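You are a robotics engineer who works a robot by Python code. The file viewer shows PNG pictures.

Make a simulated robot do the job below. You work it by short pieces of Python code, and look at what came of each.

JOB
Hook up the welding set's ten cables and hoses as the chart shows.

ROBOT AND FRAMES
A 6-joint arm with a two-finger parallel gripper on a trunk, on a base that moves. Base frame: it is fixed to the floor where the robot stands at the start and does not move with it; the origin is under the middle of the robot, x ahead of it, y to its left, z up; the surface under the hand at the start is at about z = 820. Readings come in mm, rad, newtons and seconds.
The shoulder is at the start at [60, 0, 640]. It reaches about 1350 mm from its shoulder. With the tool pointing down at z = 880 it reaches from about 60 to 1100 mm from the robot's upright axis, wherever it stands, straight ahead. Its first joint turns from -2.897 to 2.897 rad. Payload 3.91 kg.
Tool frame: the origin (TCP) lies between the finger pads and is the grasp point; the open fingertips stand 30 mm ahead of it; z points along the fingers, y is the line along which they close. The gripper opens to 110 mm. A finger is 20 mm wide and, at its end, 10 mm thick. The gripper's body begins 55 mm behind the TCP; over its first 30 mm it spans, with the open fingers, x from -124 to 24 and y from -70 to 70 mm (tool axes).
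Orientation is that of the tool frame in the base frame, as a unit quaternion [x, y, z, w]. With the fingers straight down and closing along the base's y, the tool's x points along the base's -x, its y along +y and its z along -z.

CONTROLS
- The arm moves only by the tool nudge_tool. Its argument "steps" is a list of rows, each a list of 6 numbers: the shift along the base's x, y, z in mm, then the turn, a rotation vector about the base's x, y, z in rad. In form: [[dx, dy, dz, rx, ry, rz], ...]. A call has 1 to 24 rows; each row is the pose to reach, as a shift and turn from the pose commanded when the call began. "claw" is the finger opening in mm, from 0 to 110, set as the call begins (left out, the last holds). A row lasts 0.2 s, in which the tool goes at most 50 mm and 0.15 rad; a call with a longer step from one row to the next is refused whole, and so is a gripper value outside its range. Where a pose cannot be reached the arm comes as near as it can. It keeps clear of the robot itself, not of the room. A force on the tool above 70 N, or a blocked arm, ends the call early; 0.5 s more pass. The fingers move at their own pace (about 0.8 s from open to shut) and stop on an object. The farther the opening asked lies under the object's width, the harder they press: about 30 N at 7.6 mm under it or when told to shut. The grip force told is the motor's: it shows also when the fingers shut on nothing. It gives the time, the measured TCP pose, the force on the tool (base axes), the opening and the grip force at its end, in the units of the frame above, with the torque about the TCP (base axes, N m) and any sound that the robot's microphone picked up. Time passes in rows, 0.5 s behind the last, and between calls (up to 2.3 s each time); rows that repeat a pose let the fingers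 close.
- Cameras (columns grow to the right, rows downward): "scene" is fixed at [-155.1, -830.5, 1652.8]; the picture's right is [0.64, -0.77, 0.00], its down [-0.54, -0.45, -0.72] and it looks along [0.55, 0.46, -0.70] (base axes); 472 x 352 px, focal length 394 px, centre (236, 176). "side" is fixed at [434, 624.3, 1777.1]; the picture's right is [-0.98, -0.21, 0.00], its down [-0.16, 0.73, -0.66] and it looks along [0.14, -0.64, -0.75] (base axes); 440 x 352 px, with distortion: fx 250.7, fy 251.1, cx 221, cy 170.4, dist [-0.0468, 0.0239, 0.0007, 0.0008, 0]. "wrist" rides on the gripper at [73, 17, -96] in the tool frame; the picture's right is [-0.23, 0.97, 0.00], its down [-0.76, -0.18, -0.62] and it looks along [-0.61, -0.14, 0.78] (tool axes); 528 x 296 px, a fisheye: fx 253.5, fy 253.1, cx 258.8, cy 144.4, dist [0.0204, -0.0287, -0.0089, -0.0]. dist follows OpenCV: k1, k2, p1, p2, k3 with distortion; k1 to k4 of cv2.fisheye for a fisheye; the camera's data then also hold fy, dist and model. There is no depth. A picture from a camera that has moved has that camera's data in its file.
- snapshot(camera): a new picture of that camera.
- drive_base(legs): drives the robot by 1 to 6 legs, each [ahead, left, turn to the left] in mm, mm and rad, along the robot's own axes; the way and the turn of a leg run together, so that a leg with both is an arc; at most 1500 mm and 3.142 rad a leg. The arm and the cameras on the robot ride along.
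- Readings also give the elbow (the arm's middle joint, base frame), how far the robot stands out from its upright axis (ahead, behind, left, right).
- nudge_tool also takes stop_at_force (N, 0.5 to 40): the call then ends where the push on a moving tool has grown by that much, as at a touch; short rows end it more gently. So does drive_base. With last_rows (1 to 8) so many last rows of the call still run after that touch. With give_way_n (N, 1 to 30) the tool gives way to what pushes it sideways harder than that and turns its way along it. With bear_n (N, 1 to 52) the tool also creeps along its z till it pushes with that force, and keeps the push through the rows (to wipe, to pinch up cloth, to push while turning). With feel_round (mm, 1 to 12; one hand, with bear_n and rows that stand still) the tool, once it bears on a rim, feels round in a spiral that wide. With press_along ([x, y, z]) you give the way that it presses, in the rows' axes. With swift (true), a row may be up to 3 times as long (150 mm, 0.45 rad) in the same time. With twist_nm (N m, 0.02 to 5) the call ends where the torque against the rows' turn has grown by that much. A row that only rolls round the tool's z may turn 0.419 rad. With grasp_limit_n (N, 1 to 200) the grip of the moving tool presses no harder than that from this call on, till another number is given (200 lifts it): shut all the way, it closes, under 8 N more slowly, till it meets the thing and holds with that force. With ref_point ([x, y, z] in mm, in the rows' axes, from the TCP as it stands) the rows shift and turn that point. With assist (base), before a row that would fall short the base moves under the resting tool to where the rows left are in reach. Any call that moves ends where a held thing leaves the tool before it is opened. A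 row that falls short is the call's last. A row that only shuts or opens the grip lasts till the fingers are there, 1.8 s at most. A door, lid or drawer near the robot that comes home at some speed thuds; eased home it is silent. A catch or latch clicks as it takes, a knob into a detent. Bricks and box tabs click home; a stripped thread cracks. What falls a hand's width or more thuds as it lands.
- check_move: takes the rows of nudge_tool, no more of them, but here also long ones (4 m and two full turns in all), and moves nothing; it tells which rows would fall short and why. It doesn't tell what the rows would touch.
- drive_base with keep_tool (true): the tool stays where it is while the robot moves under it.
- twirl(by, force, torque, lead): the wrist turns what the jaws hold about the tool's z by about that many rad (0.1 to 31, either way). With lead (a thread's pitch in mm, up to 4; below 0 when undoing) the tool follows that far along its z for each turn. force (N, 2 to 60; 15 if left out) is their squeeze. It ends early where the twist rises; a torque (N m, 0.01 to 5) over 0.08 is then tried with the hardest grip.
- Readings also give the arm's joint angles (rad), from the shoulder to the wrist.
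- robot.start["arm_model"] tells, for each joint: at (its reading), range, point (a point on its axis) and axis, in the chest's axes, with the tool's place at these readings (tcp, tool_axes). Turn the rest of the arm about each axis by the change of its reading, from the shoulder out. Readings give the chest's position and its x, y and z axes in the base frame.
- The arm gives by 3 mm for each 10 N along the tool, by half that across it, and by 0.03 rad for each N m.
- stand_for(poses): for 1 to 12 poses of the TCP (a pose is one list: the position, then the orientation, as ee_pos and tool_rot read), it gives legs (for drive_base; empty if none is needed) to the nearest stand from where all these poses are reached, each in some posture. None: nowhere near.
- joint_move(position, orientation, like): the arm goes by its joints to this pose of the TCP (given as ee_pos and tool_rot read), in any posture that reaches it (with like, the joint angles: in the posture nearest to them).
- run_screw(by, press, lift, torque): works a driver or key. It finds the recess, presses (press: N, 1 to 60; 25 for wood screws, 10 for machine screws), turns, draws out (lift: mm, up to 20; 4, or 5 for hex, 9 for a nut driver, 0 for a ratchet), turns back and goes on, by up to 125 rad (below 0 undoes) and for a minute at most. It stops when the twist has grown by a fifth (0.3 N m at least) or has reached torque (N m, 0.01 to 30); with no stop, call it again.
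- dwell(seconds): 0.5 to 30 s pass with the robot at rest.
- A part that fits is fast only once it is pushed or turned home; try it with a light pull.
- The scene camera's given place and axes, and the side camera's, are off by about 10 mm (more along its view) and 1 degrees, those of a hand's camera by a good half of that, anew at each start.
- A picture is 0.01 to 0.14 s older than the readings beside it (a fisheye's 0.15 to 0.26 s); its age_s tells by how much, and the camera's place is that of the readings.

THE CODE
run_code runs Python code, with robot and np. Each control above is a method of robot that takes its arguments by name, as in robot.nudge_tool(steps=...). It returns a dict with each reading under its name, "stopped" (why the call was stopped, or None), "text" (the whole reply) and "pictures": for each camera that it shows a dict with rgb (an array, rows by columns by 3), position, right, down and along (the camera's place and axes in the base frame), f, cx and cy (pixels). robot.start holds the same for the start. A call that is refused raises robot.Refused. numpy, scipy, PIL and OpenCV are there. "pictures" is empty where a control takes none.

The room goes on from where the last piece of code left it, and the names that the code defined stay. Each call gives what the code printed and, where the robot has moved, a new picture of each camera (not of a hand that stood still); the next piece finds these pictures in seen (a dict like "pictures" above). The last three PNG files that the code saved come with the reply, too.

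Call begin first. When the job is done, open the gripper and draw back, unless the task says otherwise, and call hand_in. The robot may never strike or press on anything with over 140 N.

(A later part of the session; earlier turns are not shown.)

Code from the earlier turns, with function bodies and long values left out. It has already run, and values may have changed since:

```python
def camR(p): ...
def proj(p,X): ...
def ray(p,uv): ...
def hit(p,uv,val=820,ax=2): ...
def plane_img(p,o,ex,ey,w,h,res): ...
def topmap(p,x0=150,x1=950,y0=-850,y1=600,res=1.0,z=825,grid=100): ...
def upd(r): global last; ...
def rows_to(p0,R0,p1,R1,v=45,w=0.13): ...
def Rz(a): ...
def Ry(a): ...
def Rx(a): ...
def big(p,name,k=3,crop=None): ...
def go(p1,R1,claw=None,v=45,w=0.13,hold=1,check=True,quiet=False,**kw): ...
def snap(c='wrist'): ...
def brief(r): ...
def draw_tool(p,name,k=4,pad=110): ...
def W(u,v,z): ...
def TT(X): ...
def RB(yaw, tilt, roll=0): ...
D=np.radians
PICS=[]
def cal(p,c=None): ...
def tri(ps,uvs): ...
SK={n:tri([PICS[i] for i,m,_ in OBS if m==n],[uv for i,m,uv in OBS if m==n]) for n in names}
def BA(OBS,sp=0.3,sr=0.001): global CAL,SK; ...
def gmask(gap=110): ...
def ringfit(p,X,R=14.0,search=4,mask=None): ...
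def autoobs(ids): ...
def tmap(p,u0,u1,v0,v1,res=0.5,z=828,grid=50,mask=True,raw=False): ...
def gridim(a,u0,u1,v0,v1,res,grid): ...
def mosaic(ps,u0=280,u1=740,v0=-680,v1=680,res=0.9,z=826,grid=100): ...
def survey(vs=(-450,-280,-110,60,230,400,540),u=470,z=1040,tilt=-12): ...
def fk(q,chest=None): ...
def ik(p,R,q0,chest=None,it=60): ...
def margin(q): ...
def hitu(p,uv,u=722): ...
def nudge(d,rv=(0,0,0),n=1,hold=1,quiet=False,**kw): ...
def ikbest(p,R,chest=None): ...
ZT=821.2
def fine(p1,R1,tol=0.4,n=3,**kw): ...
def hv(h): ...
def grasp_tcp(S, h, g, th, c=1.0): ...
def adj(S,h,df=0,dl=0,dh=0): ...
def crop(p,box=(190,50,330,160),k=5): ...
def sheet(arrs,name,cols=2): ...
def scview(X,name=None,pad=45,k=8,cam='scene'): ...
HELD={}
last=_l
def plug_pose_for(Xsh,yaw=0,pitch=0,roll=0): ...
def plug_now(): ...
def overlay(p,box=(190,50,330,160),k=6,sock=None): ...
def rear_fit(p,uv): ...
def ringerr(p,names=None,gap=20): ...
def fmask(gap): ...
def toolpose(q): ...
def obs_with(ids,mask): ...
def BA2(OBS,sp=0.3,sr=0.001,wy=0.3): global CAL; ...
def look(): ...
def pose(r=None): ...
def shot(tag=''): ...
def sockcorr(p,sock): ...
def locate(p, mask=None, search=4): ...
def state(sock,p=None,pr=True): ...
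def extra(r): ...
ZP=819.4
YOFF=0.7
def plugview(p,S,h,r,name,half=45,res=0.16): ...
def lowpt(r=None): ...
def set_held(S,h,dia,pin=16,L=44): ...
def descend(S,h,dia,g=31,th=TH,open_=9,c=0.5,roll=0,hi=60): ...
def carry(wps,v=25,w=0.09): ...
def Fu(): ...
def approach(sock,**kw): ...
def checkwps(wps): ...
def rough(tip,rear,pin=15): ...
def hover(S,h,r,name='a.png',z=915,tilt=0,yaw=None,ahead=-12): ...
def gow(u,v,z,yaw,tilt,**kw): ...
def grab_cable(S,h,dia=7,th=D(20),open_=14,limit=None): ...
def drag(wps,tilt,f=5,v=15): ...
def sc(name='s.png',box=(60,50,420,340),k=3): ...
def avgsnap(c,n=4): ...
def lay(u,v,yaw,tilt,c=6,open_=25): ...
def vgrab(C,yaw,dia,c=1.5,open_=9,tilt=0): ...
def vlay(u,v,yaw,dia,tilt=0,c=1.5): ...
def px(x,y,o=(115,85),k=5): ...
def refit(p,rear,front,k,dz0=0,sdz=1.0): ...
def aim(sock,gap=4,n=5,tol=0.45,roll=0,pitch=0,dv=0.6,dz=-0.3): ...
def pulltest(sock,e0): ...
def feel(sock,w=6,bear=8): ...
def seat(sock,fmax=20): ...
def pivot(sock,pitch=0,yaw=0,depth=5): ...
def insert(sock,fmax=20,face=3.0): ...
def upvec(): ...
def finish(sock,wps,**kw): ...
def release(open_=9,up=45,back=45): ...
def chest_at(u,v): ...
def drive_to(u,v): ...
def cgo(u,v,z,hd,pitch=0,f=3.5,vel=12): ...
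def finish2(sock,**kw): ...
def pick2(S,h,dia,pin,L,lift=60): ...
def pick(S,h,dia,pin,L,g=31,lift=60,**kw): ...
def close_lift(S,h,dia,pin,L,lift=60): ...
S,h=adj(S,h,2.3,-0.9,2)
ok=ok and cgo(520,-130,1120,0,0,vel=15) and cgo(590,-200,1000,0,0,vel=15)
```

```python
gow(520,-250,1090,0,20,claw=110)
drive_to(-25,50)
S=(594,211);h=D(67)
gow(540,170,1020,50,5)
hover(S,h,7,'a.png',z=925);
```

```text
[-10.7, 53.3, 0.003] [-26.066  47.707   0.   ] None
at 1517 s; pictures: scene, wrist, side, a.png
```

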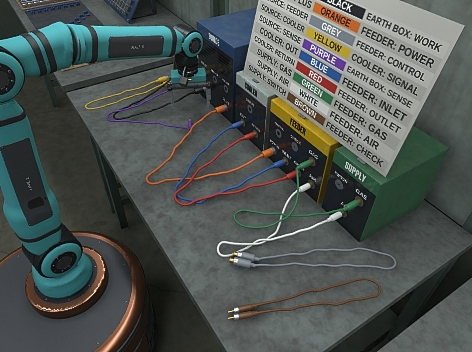

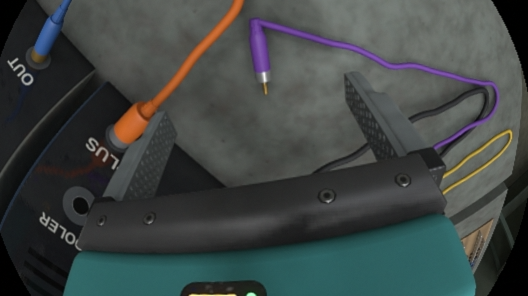

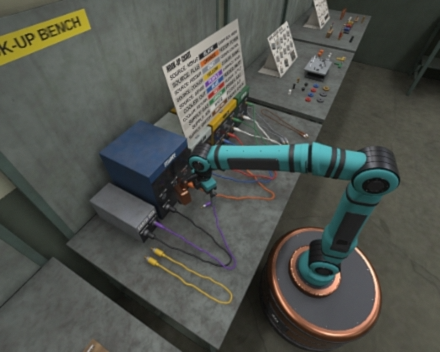

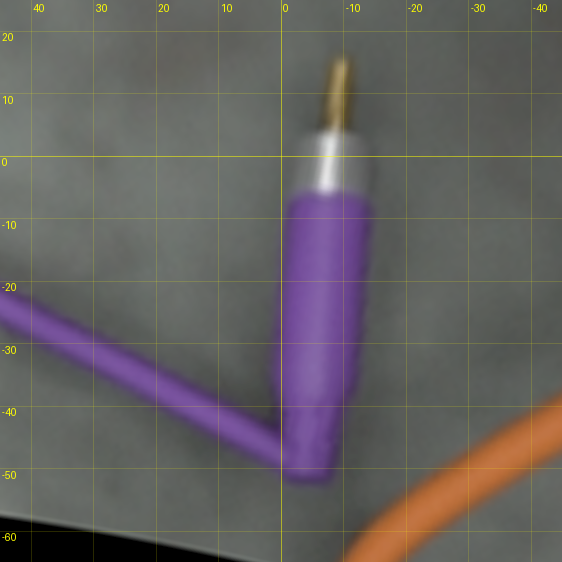

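```python
print(S,np.degrees(h)); print(SK)
```

```text
(594, 211) 67.0
{'COOLER': array([736.203, -63.258, 944.47 ]), 'C_OUT': array([ 704.136, -166.634,  869.563]), 'C_RETURN': array([ 682.177, -237.164,  869.568]), 'C_SIGNAL': array([ 692.968, -201.81 ,  944.413]), 'E_SENSE': array([807.206, 164.219, 869.365]), 'E_WORK': array([822.878, 213.879, 869.355]), 'FEEDER': array([758.515,   8.314, 944.433]), 'F_AIR': array([ 600.128, -501.15 ,  869.67 ]), 'F_CHECK': array([ 626.387, -416.247,  944.457]), 'F_CONTROL': array([ 648.685, -344.961,  944.342]), 'F_GAS': array([ 604.259, -487.825,  944.469]), 'F_INLET': array([ 635.013, -388.749,  869.589]), 'F_OUTLET': array([ 617.564, -444.857,  869.644]), 'F_POWER': array([ 652.405, -332.411,  869.59 ]), 'MINUS': array([781.106,  79.912, 869.395]), 'PLUS': array([736.369, -63.427, 869.392]), 'SENSE': array([781.167,  79.993, 944.401]), 'S_AIR': array([ 562.907, -621.501,  869.788]), 'S_GAS': array([ 552.426, -654.741,  944.73 ]), 'S_SWITCH': array([ 573.204, -588.005,  944.563])}
at 1517 s; pictures: none, as the robot has not moved
```

```python
S,h=adj(S,h,3,-8,-5)
print(S,np.degrees(h))
print(pick(S,h,14,12.5,40,g=29,c=0.0,open_=6))
```

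```text
(np.float64(602.5362322130874), np.float64(210.6356655324431)) 62.000000000000014
err [ 1.733  1.153 -0.398] low -0.4 F [0.1, 0.8, 1.2] [-0.03, 0.0, -0.02] q [0.393, -0.098, 0.0, 2.246, 1.131, 0.929, -1.866]
low -0.4
held [-12.456   0.7    49.491] 52.04721963530402
gap 12.4 30.4 [-0.4, 0.6, 0.4] 
True
at 1529 s; pictures: scene, wrist, side, a.png
```

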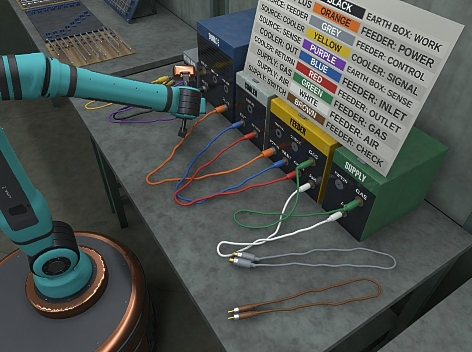

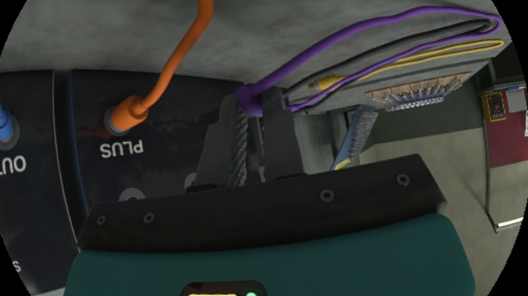

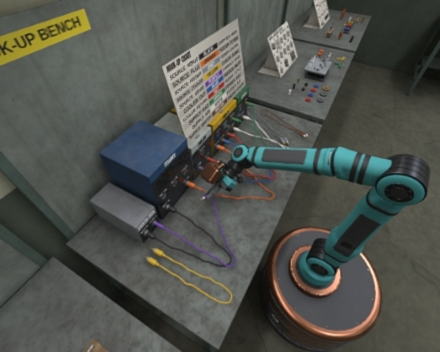

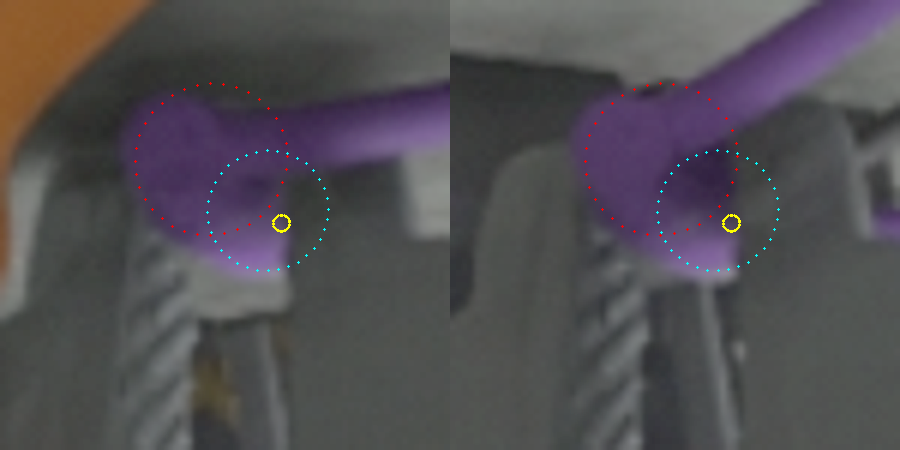

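```python
print(finish('SENSE',[(600,230,950,55),(610,280,970,25),(650,309,960,0)],dz=0))
```

```text
tip du -3.9 dv 1.22 dz -0.11 | gap 16.4 | yaw 0.2 pitch -0.1 | n 3 | F [ 0.3 -0.2 -0.4] M [-0.01 -0.03  0.04] grip 12.4 
  tip du 3.7 dv 0.68 dz -0.49 | gap 8.8 | yaw 0.1 pitch -0.4 | n 3 | F [-3.4 -0.8 -2.6] M [-0.06  0.22 -0.07] grip 12.4 
  tip du 6.2 dv 0.48 dz -0.70 | gap 6.3 | yaw 0.1 pitch -0.5 | n 3 | F [-7.9 -0.8 -1.9] M [ 0.    0.26 -0.08] grip 12.3 
  tip du 10.1 dv 0.48 dz -0.71 | gap 2.4 | yaw 0.1 pitch -0.8 | n 3 | F [-10.6  -0.7  -3.4] M [-0.04  0.34 -0.02] grip 12.3 
  tip du 11.5 dv 0.40 dz -0.74 | gap 1.0 | yaw -0.0 pitch -0.6 | n 3 | F [-10.1  -2.6  -1. ] M [-0.02  0.23 -0.11] grip 12.3 heard: snap
  tip du 11.8 dv 0.48 dz -0.68 | gap 0.7 | yaw -0.0 pitch -0.6 | n 3 | F [-12.3  -2.5  -1.2] M [-0.04  0.28 -0.11] grip 12.3 
  tip du 11.7 dv 0.64 dz -0.71 | gap 0.8 | yaw -0.1 pitch -0.9 | n 3 | F [-16.3  -2.8  -2.9] M [-0.07  0.42 -0.11] grip 12.3 
  tip du 11.8 dv 0.63 dz -0.63 | gap 0.7 | yaw -0.1 pitch -0.2 | n 3 | F [ 4.  -1.7 -2.2] M [-0.05  0.05 -0.08] grip 12.3 
SEATED SENSE pull 4.0 moved 0.13
released after push -5.1  [-0.1, -0.3, 0.4]
True
at 1559 s; pictures: scene, wrist, side, b.png
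```

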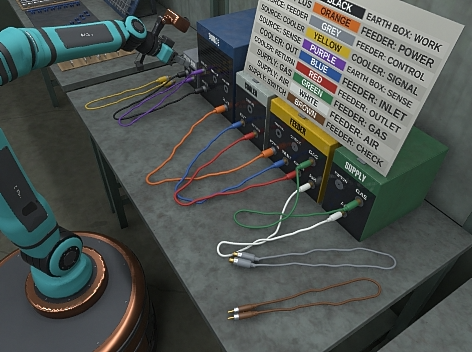

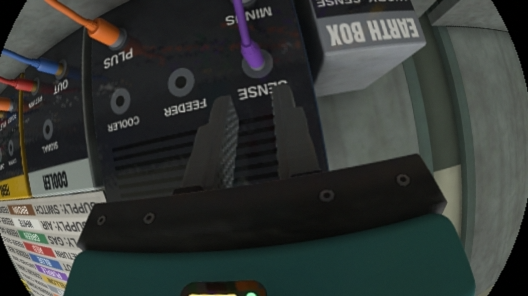

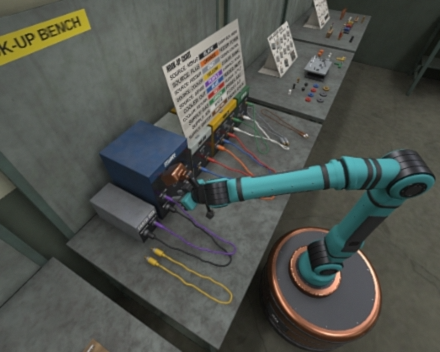

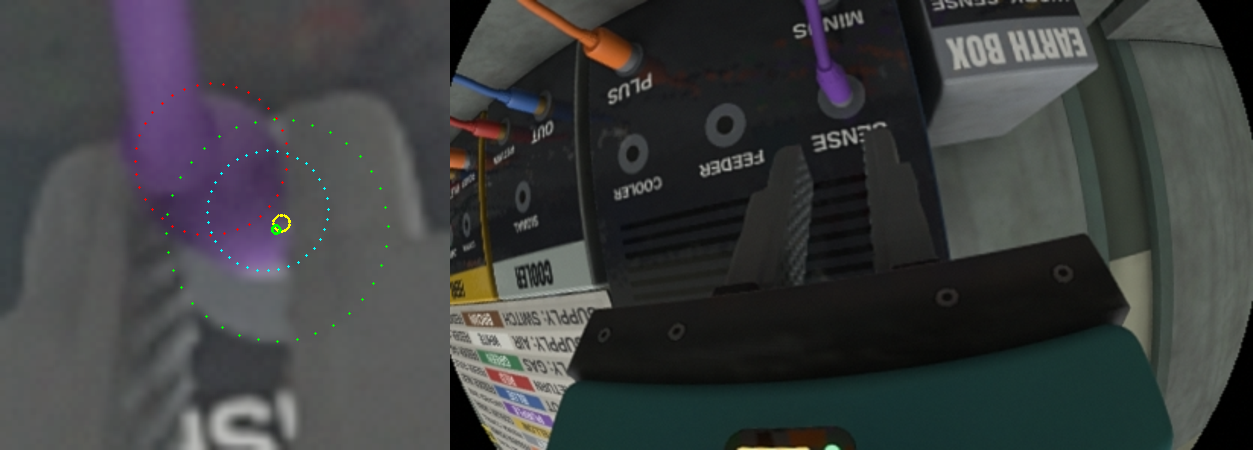

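```python
print(TT(pose()[0]))
```

```text
[ 629.09   309.44  1011.542]
at 1559 s; pictures: none, as the robot has not moved
```

```python
gow(500,309,1060,0,20)
ps=survey(vs=(520,380,200,30,-140),u=470,z=1050)
drive_to(-25,-200)
ps+=survey(vs=(-300,-430,-540),u=450,z=1050)
mosaic(ps,280,780,-680,680,0.9).save('a.png')
```

```text
[-84.1, -177.2, 0.006] [ -27.601 -194.193    0.   ] None
at 1579 s; pictures: scene, wrist, side, a.png
```

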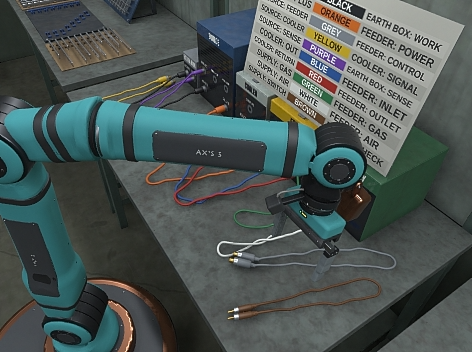

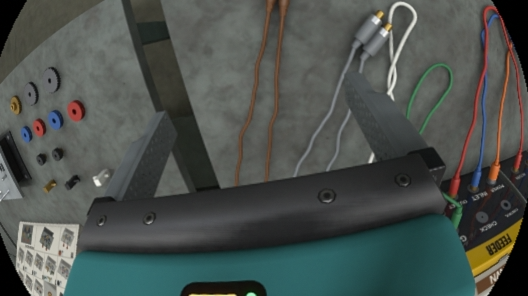

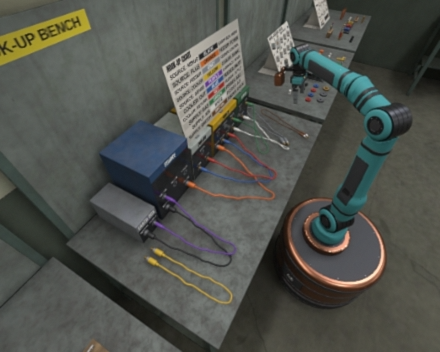

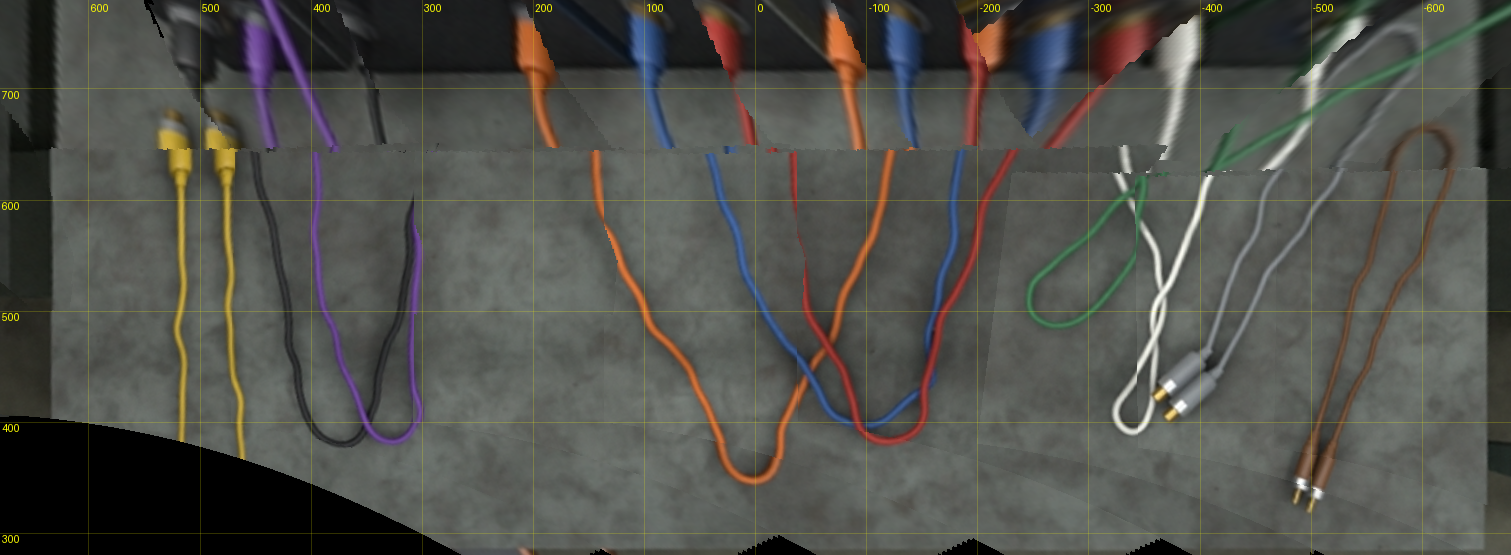

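```python
gow(420,-420,960,-40,0)
gow(425,-395,925,-40,0)
p=shot('gr'); tmap(p,360,500,-460,-320,0.16,z=ZP+10,grid=20).save('a.png')
print(last['joint angles'])
```

```text
[0.812, -0.237, 0.0, 2.07, 0.007, 1.309, 0.183]
at 1582 s; pictures: scene, wrist, side, a.png
```

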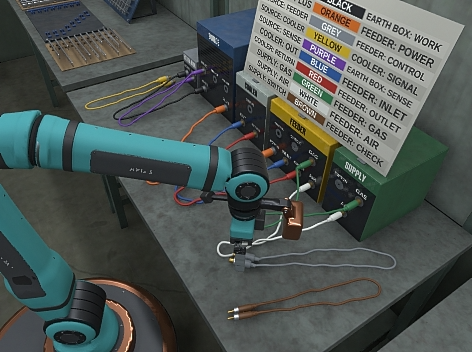

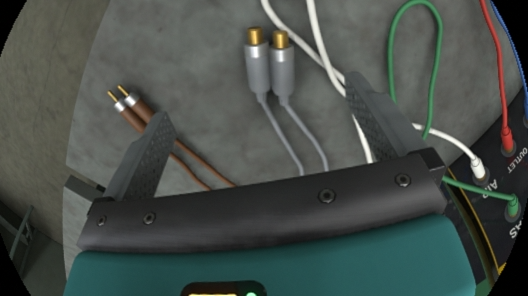

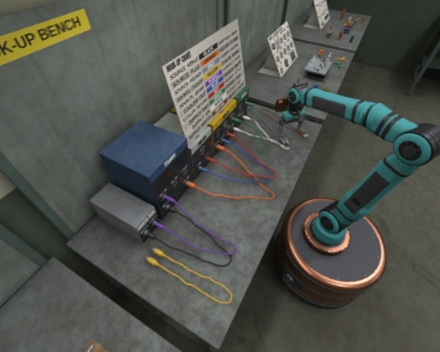

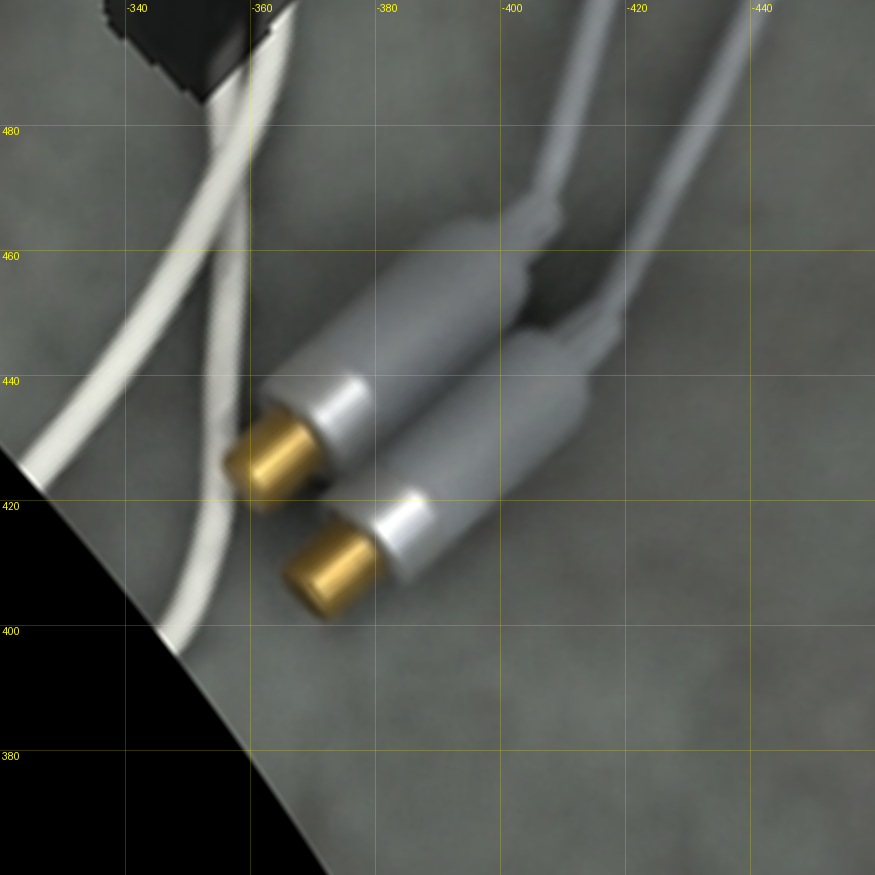

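```python
drive_to(-25,-400)
gow(470,-425,925,-24,0)
p=shot('gr'); im=tmap(p,400,540,-490,-350,0.2,z=ZP+5,grid=20); im.save('a.png')
```

```text
[-141.6, -381.6, -0.006] [ -21.716 -406.445    0.   ] None
at 1586 s; pictures: scene, wrist, side, a.png
```

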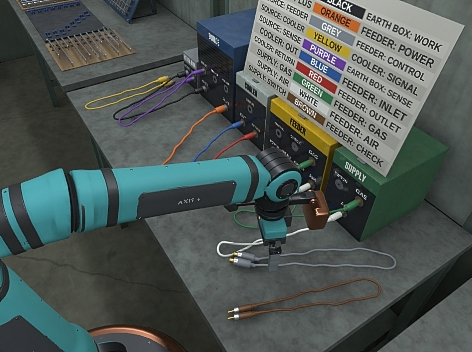

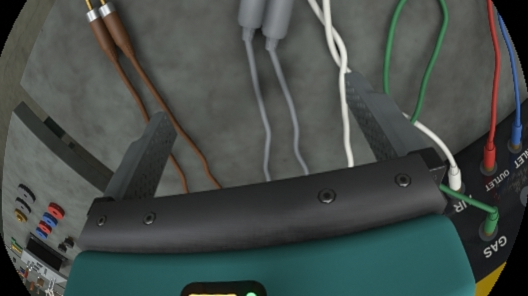

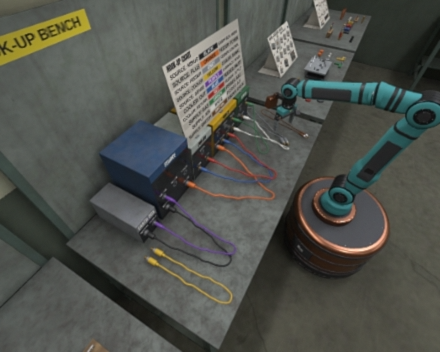

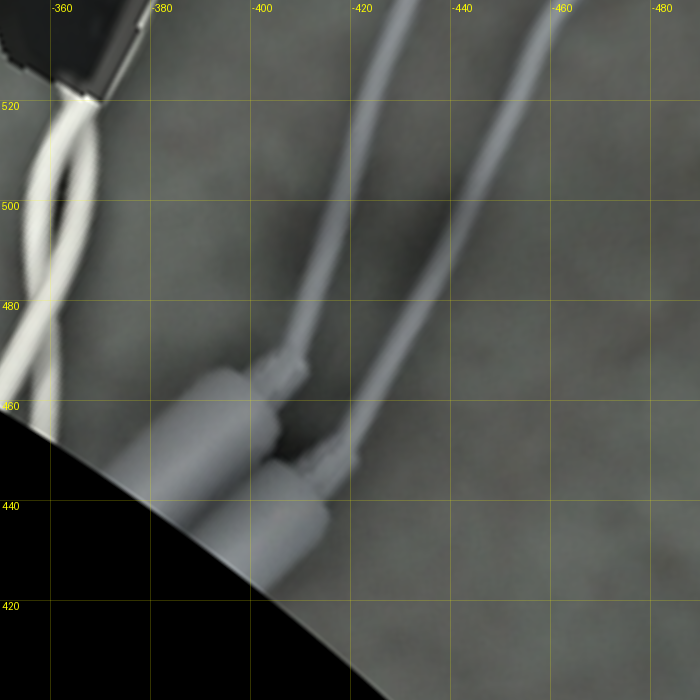

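```python
r=vgrab((480,-435.3),-28,5.5,c=0.3,open_=7.5)
a=look()
if 2<r['finger_gap']<8:
    z=pose()[0][2]+4
    nudge([0,0,4],n=2,quiet=True)
    print(drag([(465,-455,z,-40),(425,-480,z,-62)],0,f=5,v=8))
big(a,'a.png',2); sc('s.png',(190,200,420,340),4)
```

```text
t 1590.9 pos [327.2, -559.9, 855.5] F [0.1, 0.2, 1.3] M [0.02, -0.03, -0.02] gap 13.1 0.1 stop stopped in row 12: the force on the tool changed by as much as was asked; the commanded pose now lies on the row's line, as far along as the tool got q [ 0.41 -0.21  0.    2.17  0.    1.18  0.37]
   >> stopped in row 12: the force on the tool changed by as much as was asked; the commanded pose now lies on the row's line, as far along as the tool got
low 5.2
gap 0.1 22.9 [0.4, -0.3, 3.6]
at 1593 s; pictures: scene, wrist, side, a.png, s.png
```

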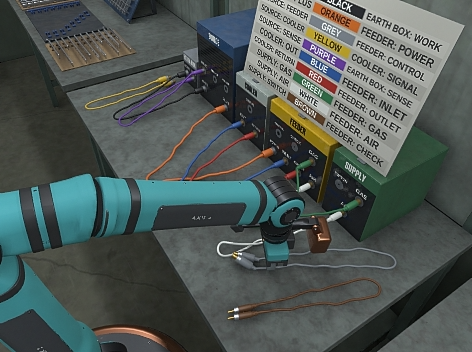

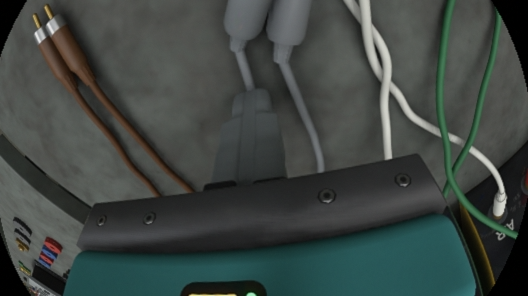

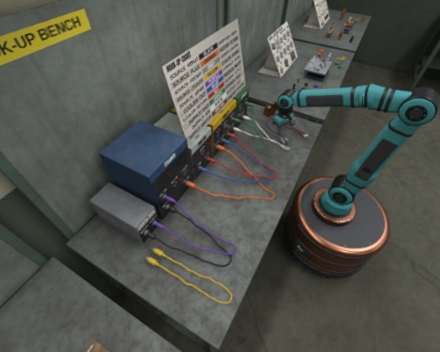

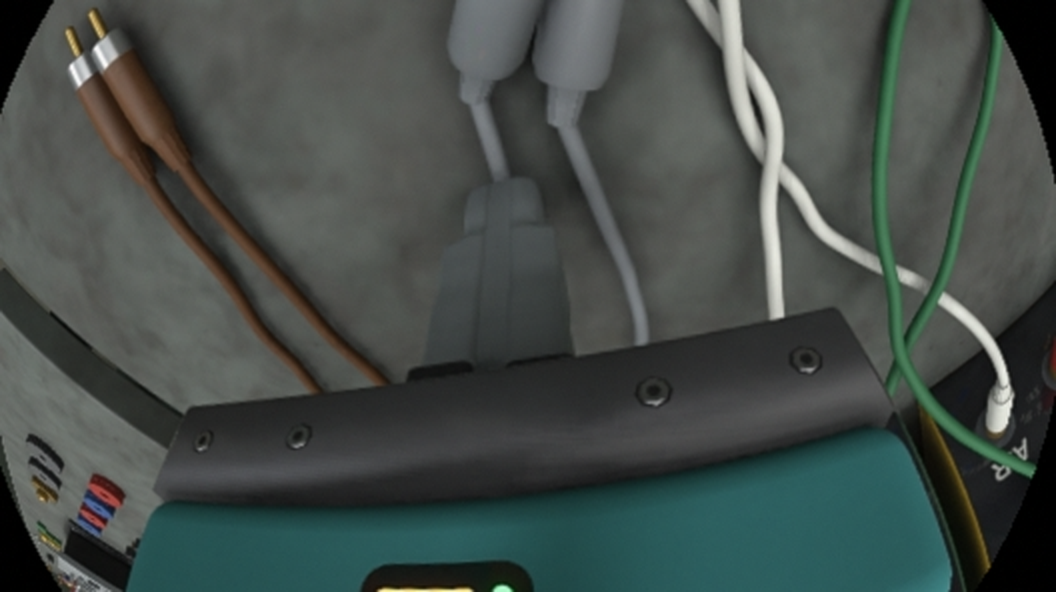

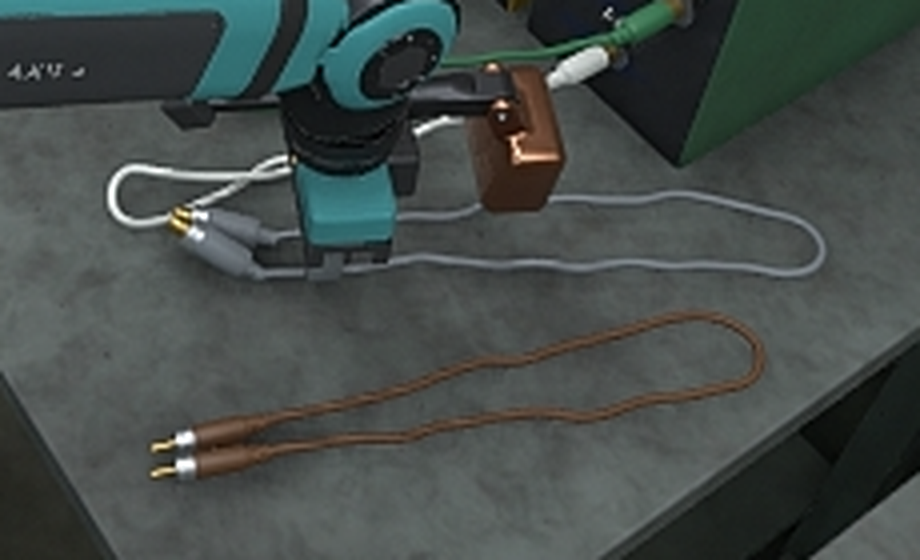

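```python
nudge([0,0,14],n=3,quiet=True)
nudge([0,0,0],hold=3,claw=15,quiet=True)
p=shot('gr'); big(p,'a.png',2)
tmap(p,420,540,-490,-370,0.2,z=ZP+4,grid=20,mask=False).save('b.png'); print(TT(pose()[0]),YOFF)
```

```text
[ 478.704 -438.263  868.914] 0.7
at 1595 s; pictures: scene, wrist, side, a.png, b.png
```

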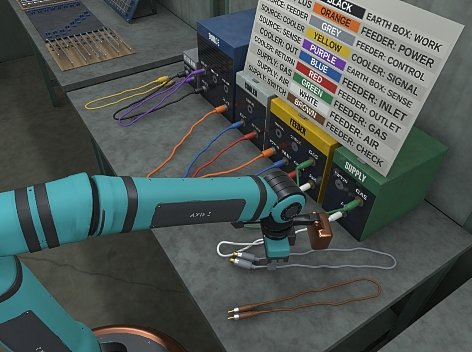

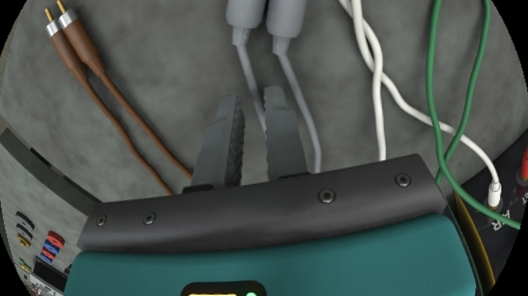

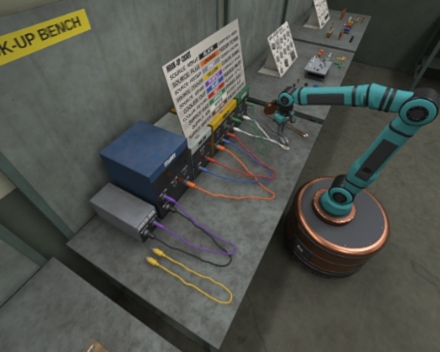

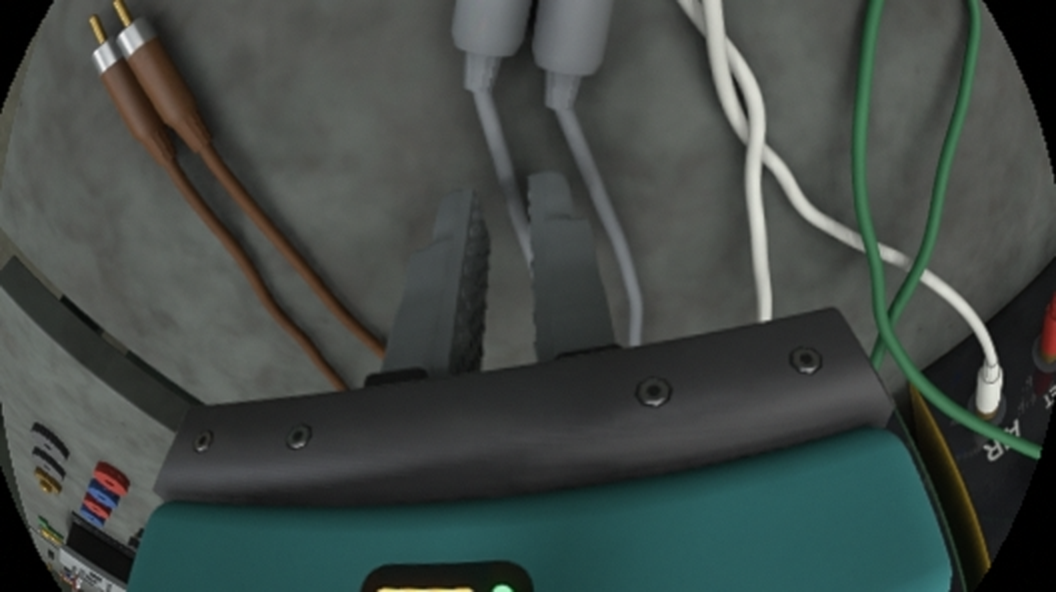

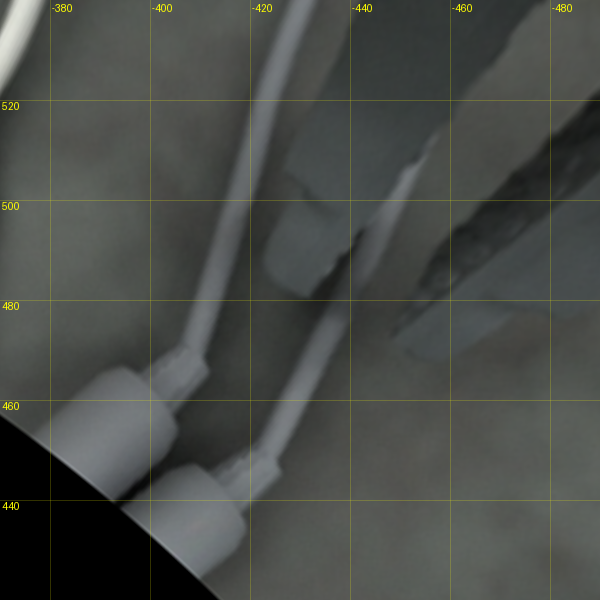

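```python
lo=lowpt()[2]-ZT
r=nudge([0,0,-lo+0.3],n=8,hold=2,stop_at_force=4,quiet=True); print('low',lowpt()[2]-ZT,r['wrist_force'],TT(pose()[0]))
if lowpt()[2]-ZT<1.8:
    r=nudge([0,0,0],hold=5,claw=0,quiet=True); print(r['finger_gap'],r['gripper_force'])
    if 2<r['finger_gap']<8:
        z=pose()[0][2]+4
        nudge([0,0,4],n=2,quiet=True)
        print(drag([(465,-457,z,-40),(425,-480,z,-62)],0,f=5,v=8))
big(look(),'a.png',2); sc('s.png',(190,200,420,340),4)
```

```text
low 1.2265614393659234 [0.0, -0.2, 0.0] [ 479.358 -439.124  852.456]
4.6 29.9
(465, -457, np.float64(856.3959469641325)) [ 0.036  0.221 -0.7  ] 4.6 
(425, -480, np.float64(856.3959469641325)) [ 0.125 -0.066 -0.3  ] 4.6 
True
at 1604 s; pictures: scene, wrist, side, a.png, s.png
```

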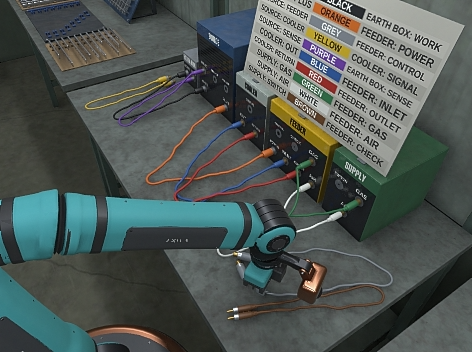

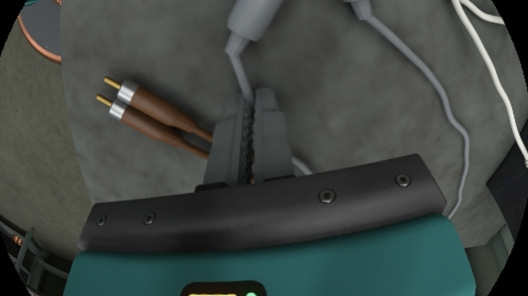

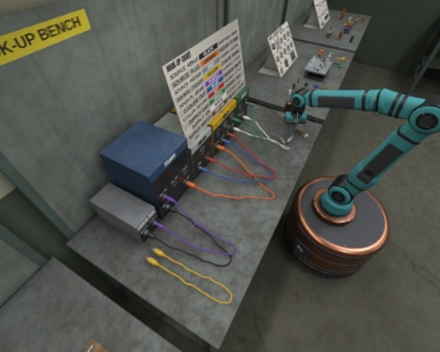

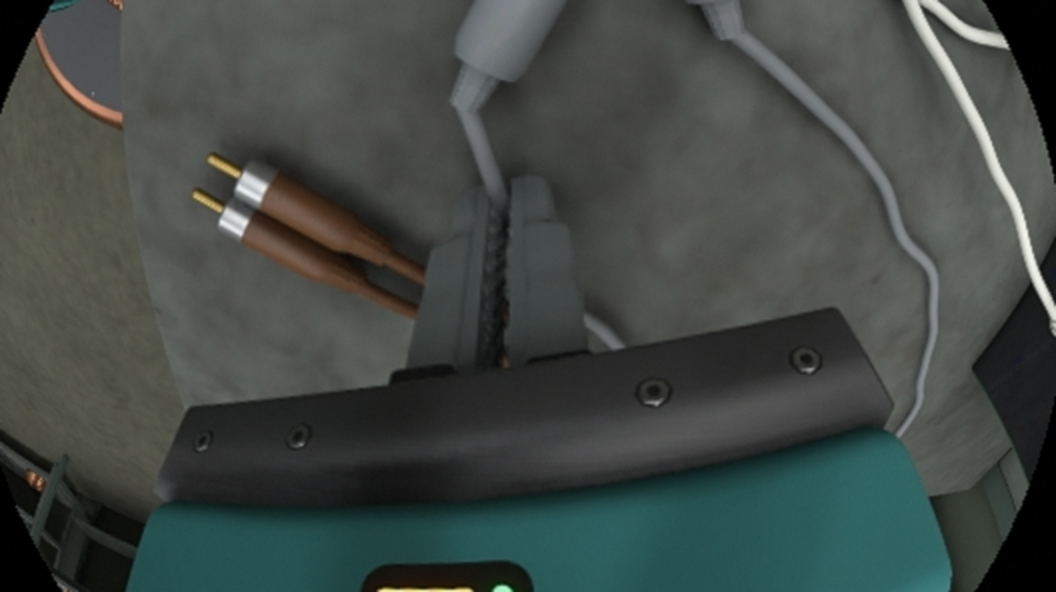

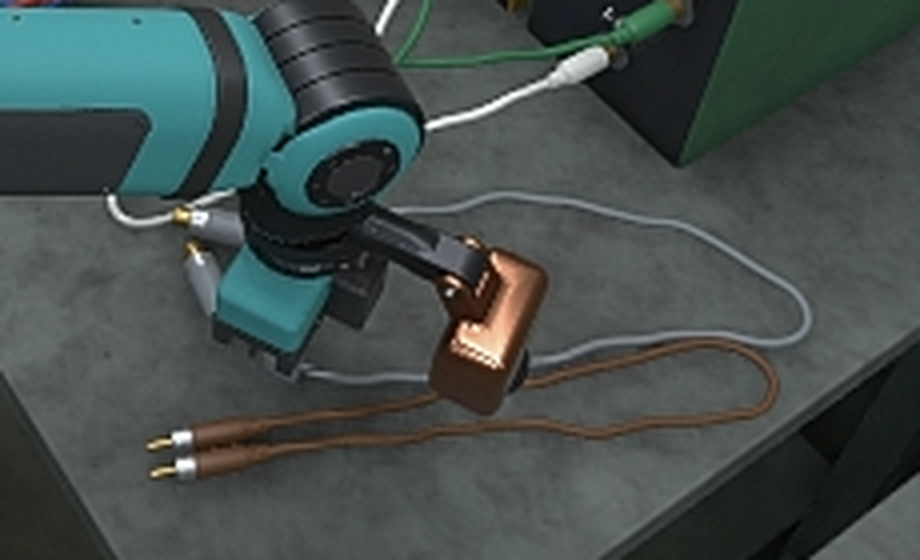

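```python
z=pose()[0][2]
print(drag([(429,-476,z-3,-42)],0,f=5,v=8))
nudge([0,0,0],hold=3,claw=20,quiet=True); nudge([0,0,60],n=4,quiet=True)
S,h=(412,-398),D(82)
hover(S,h,10,'a.png',z=920); print(last['joint angles'])
```

```text
(429, -476, np.float64(853.6819746774135)) [-0.049 -0.853  0.   ] 4.6 
True
[0.36, -0.347, 0.0, 2.157, -0.003, 1.33, -1.489]
at 1612 s; pictures: scene, wrist, side, a.png
```

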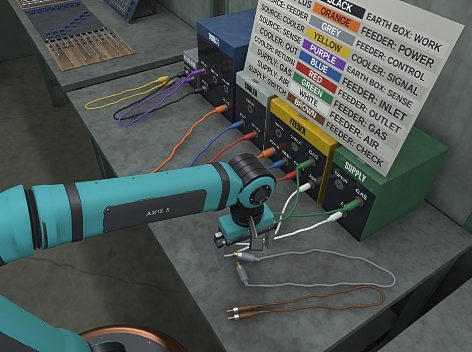

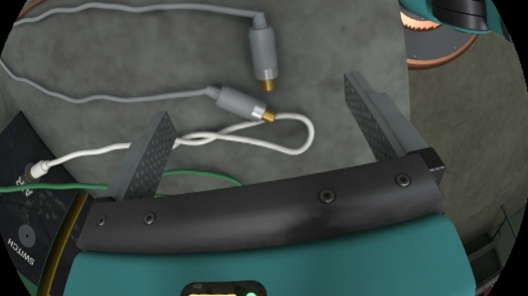

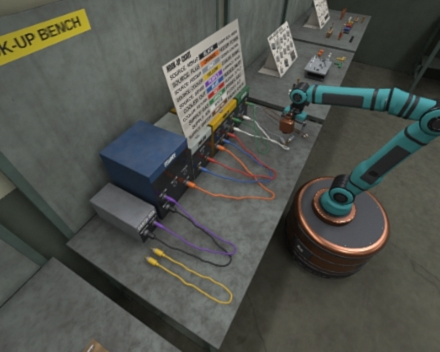

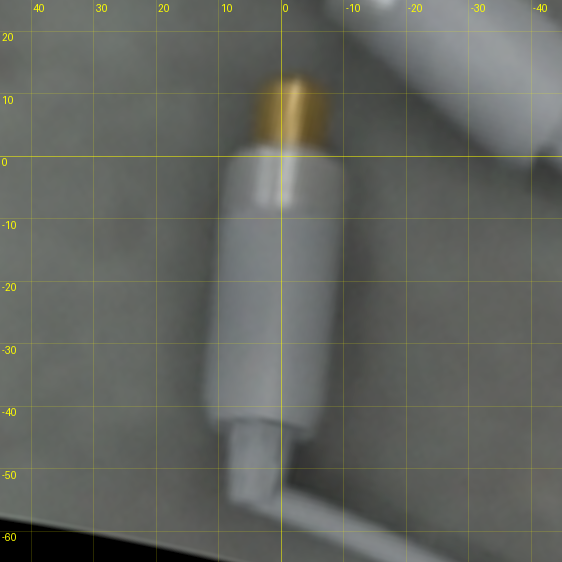

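```python
S,h=adj(S,h,-1.7,-0.8,-5)
print(pick(S,h,19.5,12.5,42,g=29,c=0.5,open_=10))
```

```text
err [-0.631 -0.103 -0.152] low 0.3 F [1.2, 1.1, -0.2] [0.0, 0.03, 0.03] q [0.878, -0.234, 0.0, 2.368, 0.838, 1.471, -2.218]
low 0.3
held [-14.614   0.7    48.948] 51.91043094857207
gap 18.4 30.2 [0.9, -0.3, -1.0] 
True
at 1625 s; pictures: scene, wrist, side, a.png
```

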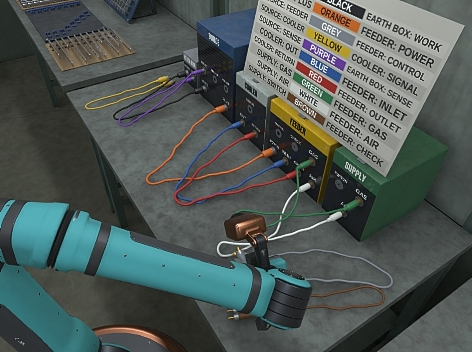

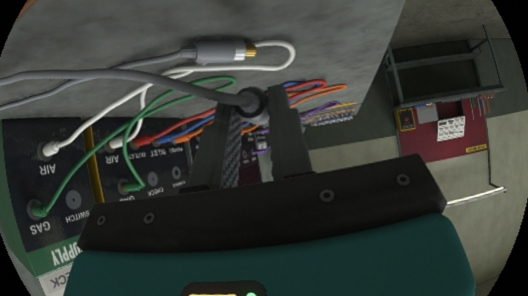

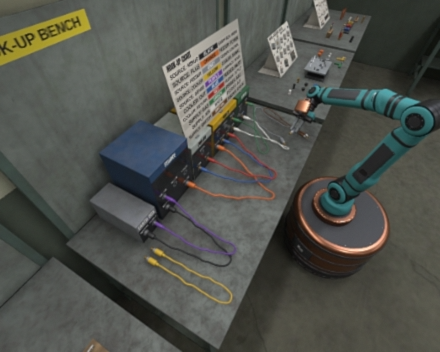

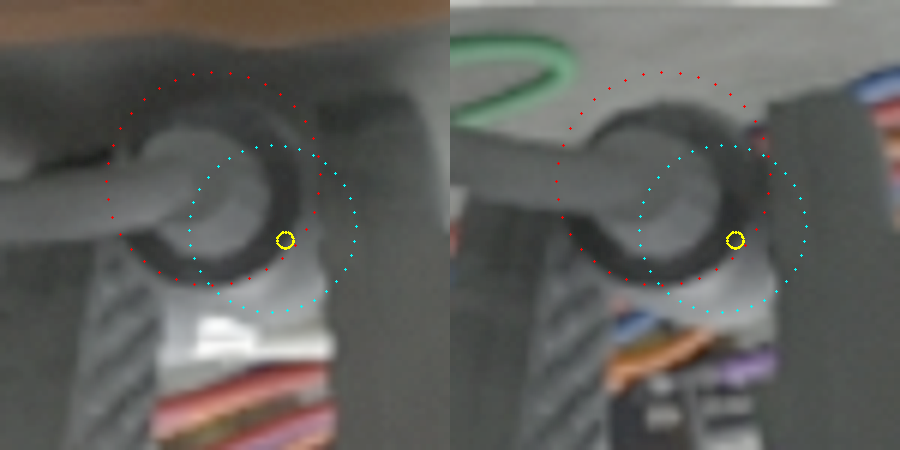

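```python
HELD['dia']=20.1
refit(PICS[-1],(215,195),[(270,327),(225,312)],6,dz0=1.5,sdz=1.0)
ok=cgo(430,-410,980,60,0,vel=20) and cgo(480,-420,1080,25,5,vel=20) and cgo(530,-420,1200,0,15,vel=20)
sc('s.png',(150,100,440,345),3)
```

```text
shoulder up 1.51 pitch -0.6 y 0.19 res [-0.3  0.1 -0.1  0.2  0.   0.5]
(430, -410, 980) [ 0.2 -0.3 -0.4] 18.4 
(480, -420, 1080) [-0.6 -0.8  0. ] 18.6 
(530, -420, 1200) [-0.6 -0.3  0.2] 18.6
at 1640 s; pictures: scene, wrist, side, s.png
```

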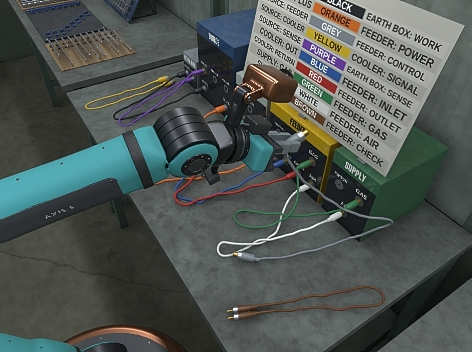

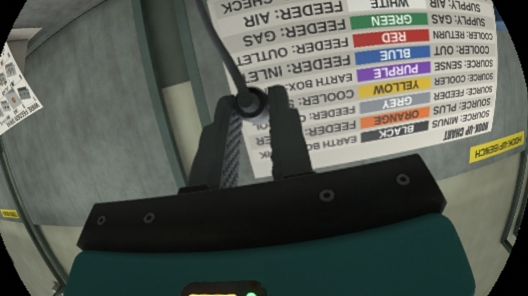

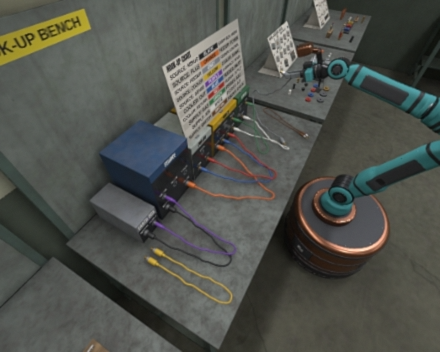

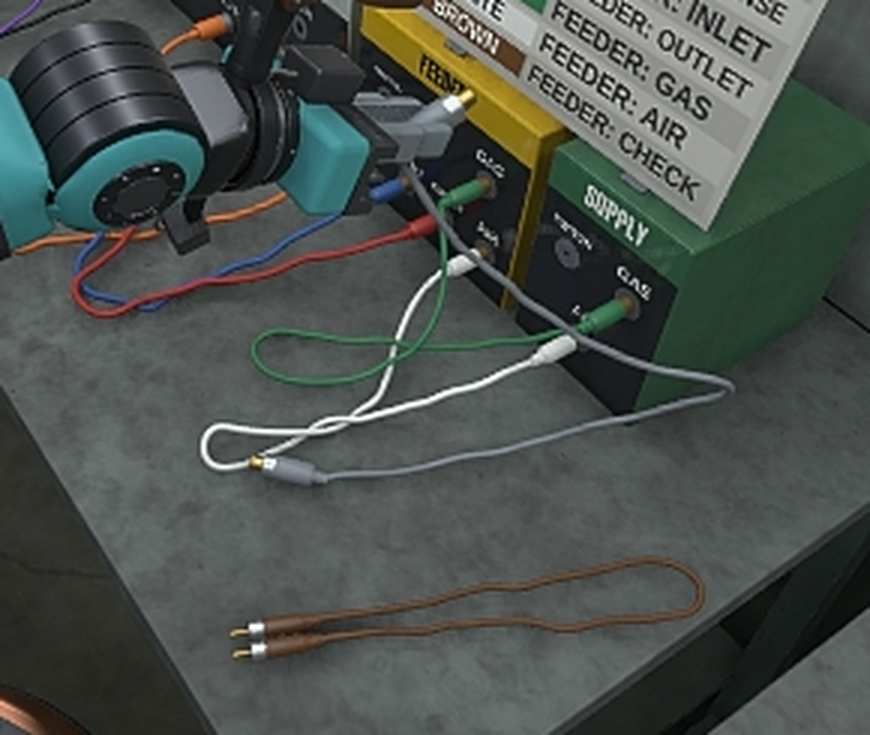

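```python
ok=cgo(560,-420,1350,0,25,vel=20) and cgo(570,-420,1480,0,35,vel=15)
sc('s0.png',(150,0,440,345),2)
ok=ok and cgo(570,-420,1630,0,40,vel=12)
sc('s.png',(150,0,440,345),2)
```

```text
(560, -420, 1350) [ 0.7 -0.8 -0.4] 18.6 
(570, -420, 1480) [ 1.  -0.9  0.1] 18.6 
(570, -420, 1630) [ 0.  -0.1 -1.1] 18.6
at 1659 s; pictures: scene, wrist, side, s0.png, s.png
```

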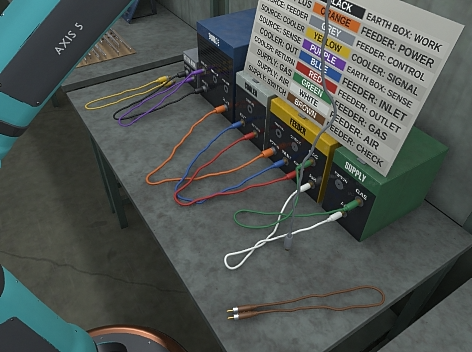

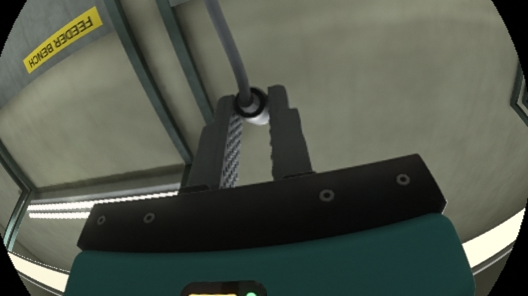

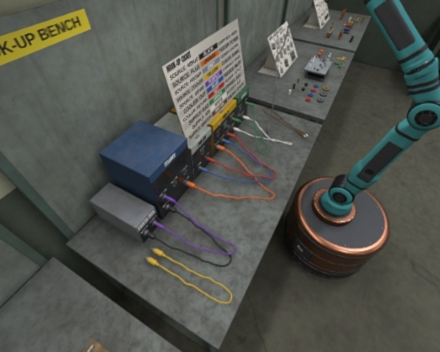

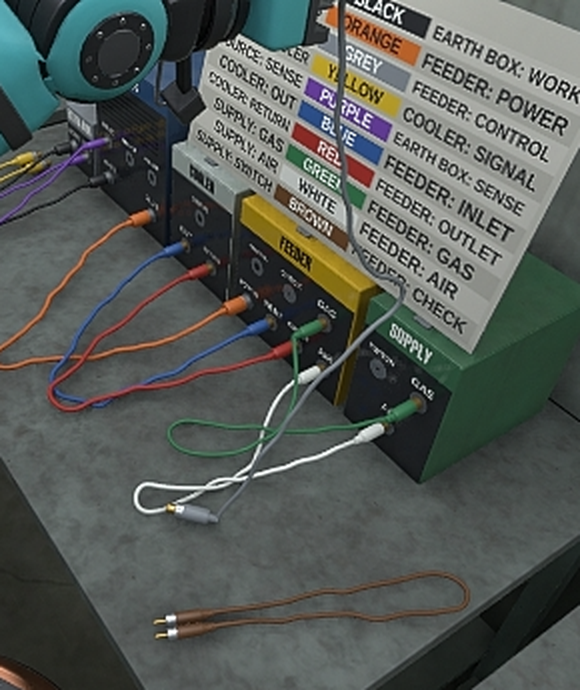

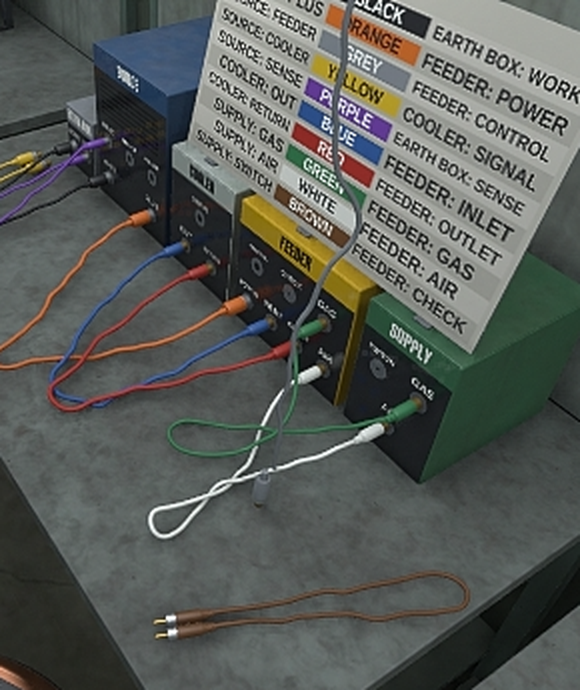

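```python
cgo(570,-420,1690,0,40,vel=12)
upd(robot.dwell(seconds=3))
a=snap('scene'); b=snap('side')
big(a,'a.png',4,(230,150,350,290)); big(b,'b.png',5,(240,70,340,170))
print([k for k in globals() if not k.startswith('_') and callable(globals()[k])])
```

```text
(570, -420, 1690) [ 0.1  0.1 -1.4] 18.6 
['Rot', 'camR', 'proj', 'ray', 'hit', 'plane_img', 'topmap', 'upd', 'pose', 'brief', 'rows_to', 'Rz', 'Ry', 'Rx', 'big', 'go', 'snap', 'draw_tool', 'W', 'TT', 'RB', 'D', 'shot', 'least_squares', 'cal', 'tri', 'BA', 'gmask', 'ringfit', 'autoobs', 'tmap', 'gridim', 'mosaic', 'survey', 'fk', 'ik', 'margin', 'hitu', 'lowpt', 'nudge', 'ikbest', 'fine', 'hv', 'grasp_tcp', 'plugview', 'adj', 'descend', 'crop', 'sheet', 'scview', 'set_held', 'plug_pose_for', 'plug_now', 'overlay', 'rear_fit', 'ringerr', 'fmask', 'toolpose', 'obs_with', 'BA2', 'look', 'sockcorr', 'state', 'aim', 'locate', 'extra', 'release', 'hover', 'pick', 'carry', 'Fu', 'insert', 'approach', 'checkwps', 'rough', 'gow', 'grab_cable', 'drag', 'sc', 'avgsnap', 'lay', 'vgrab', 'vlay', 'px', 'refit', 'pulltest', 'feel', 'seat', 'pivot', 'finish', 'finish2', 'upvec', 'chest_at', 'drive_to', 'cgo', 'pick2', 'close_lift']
at 1668 s; pictures: scene, wrist, side, a.png, b.png
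```

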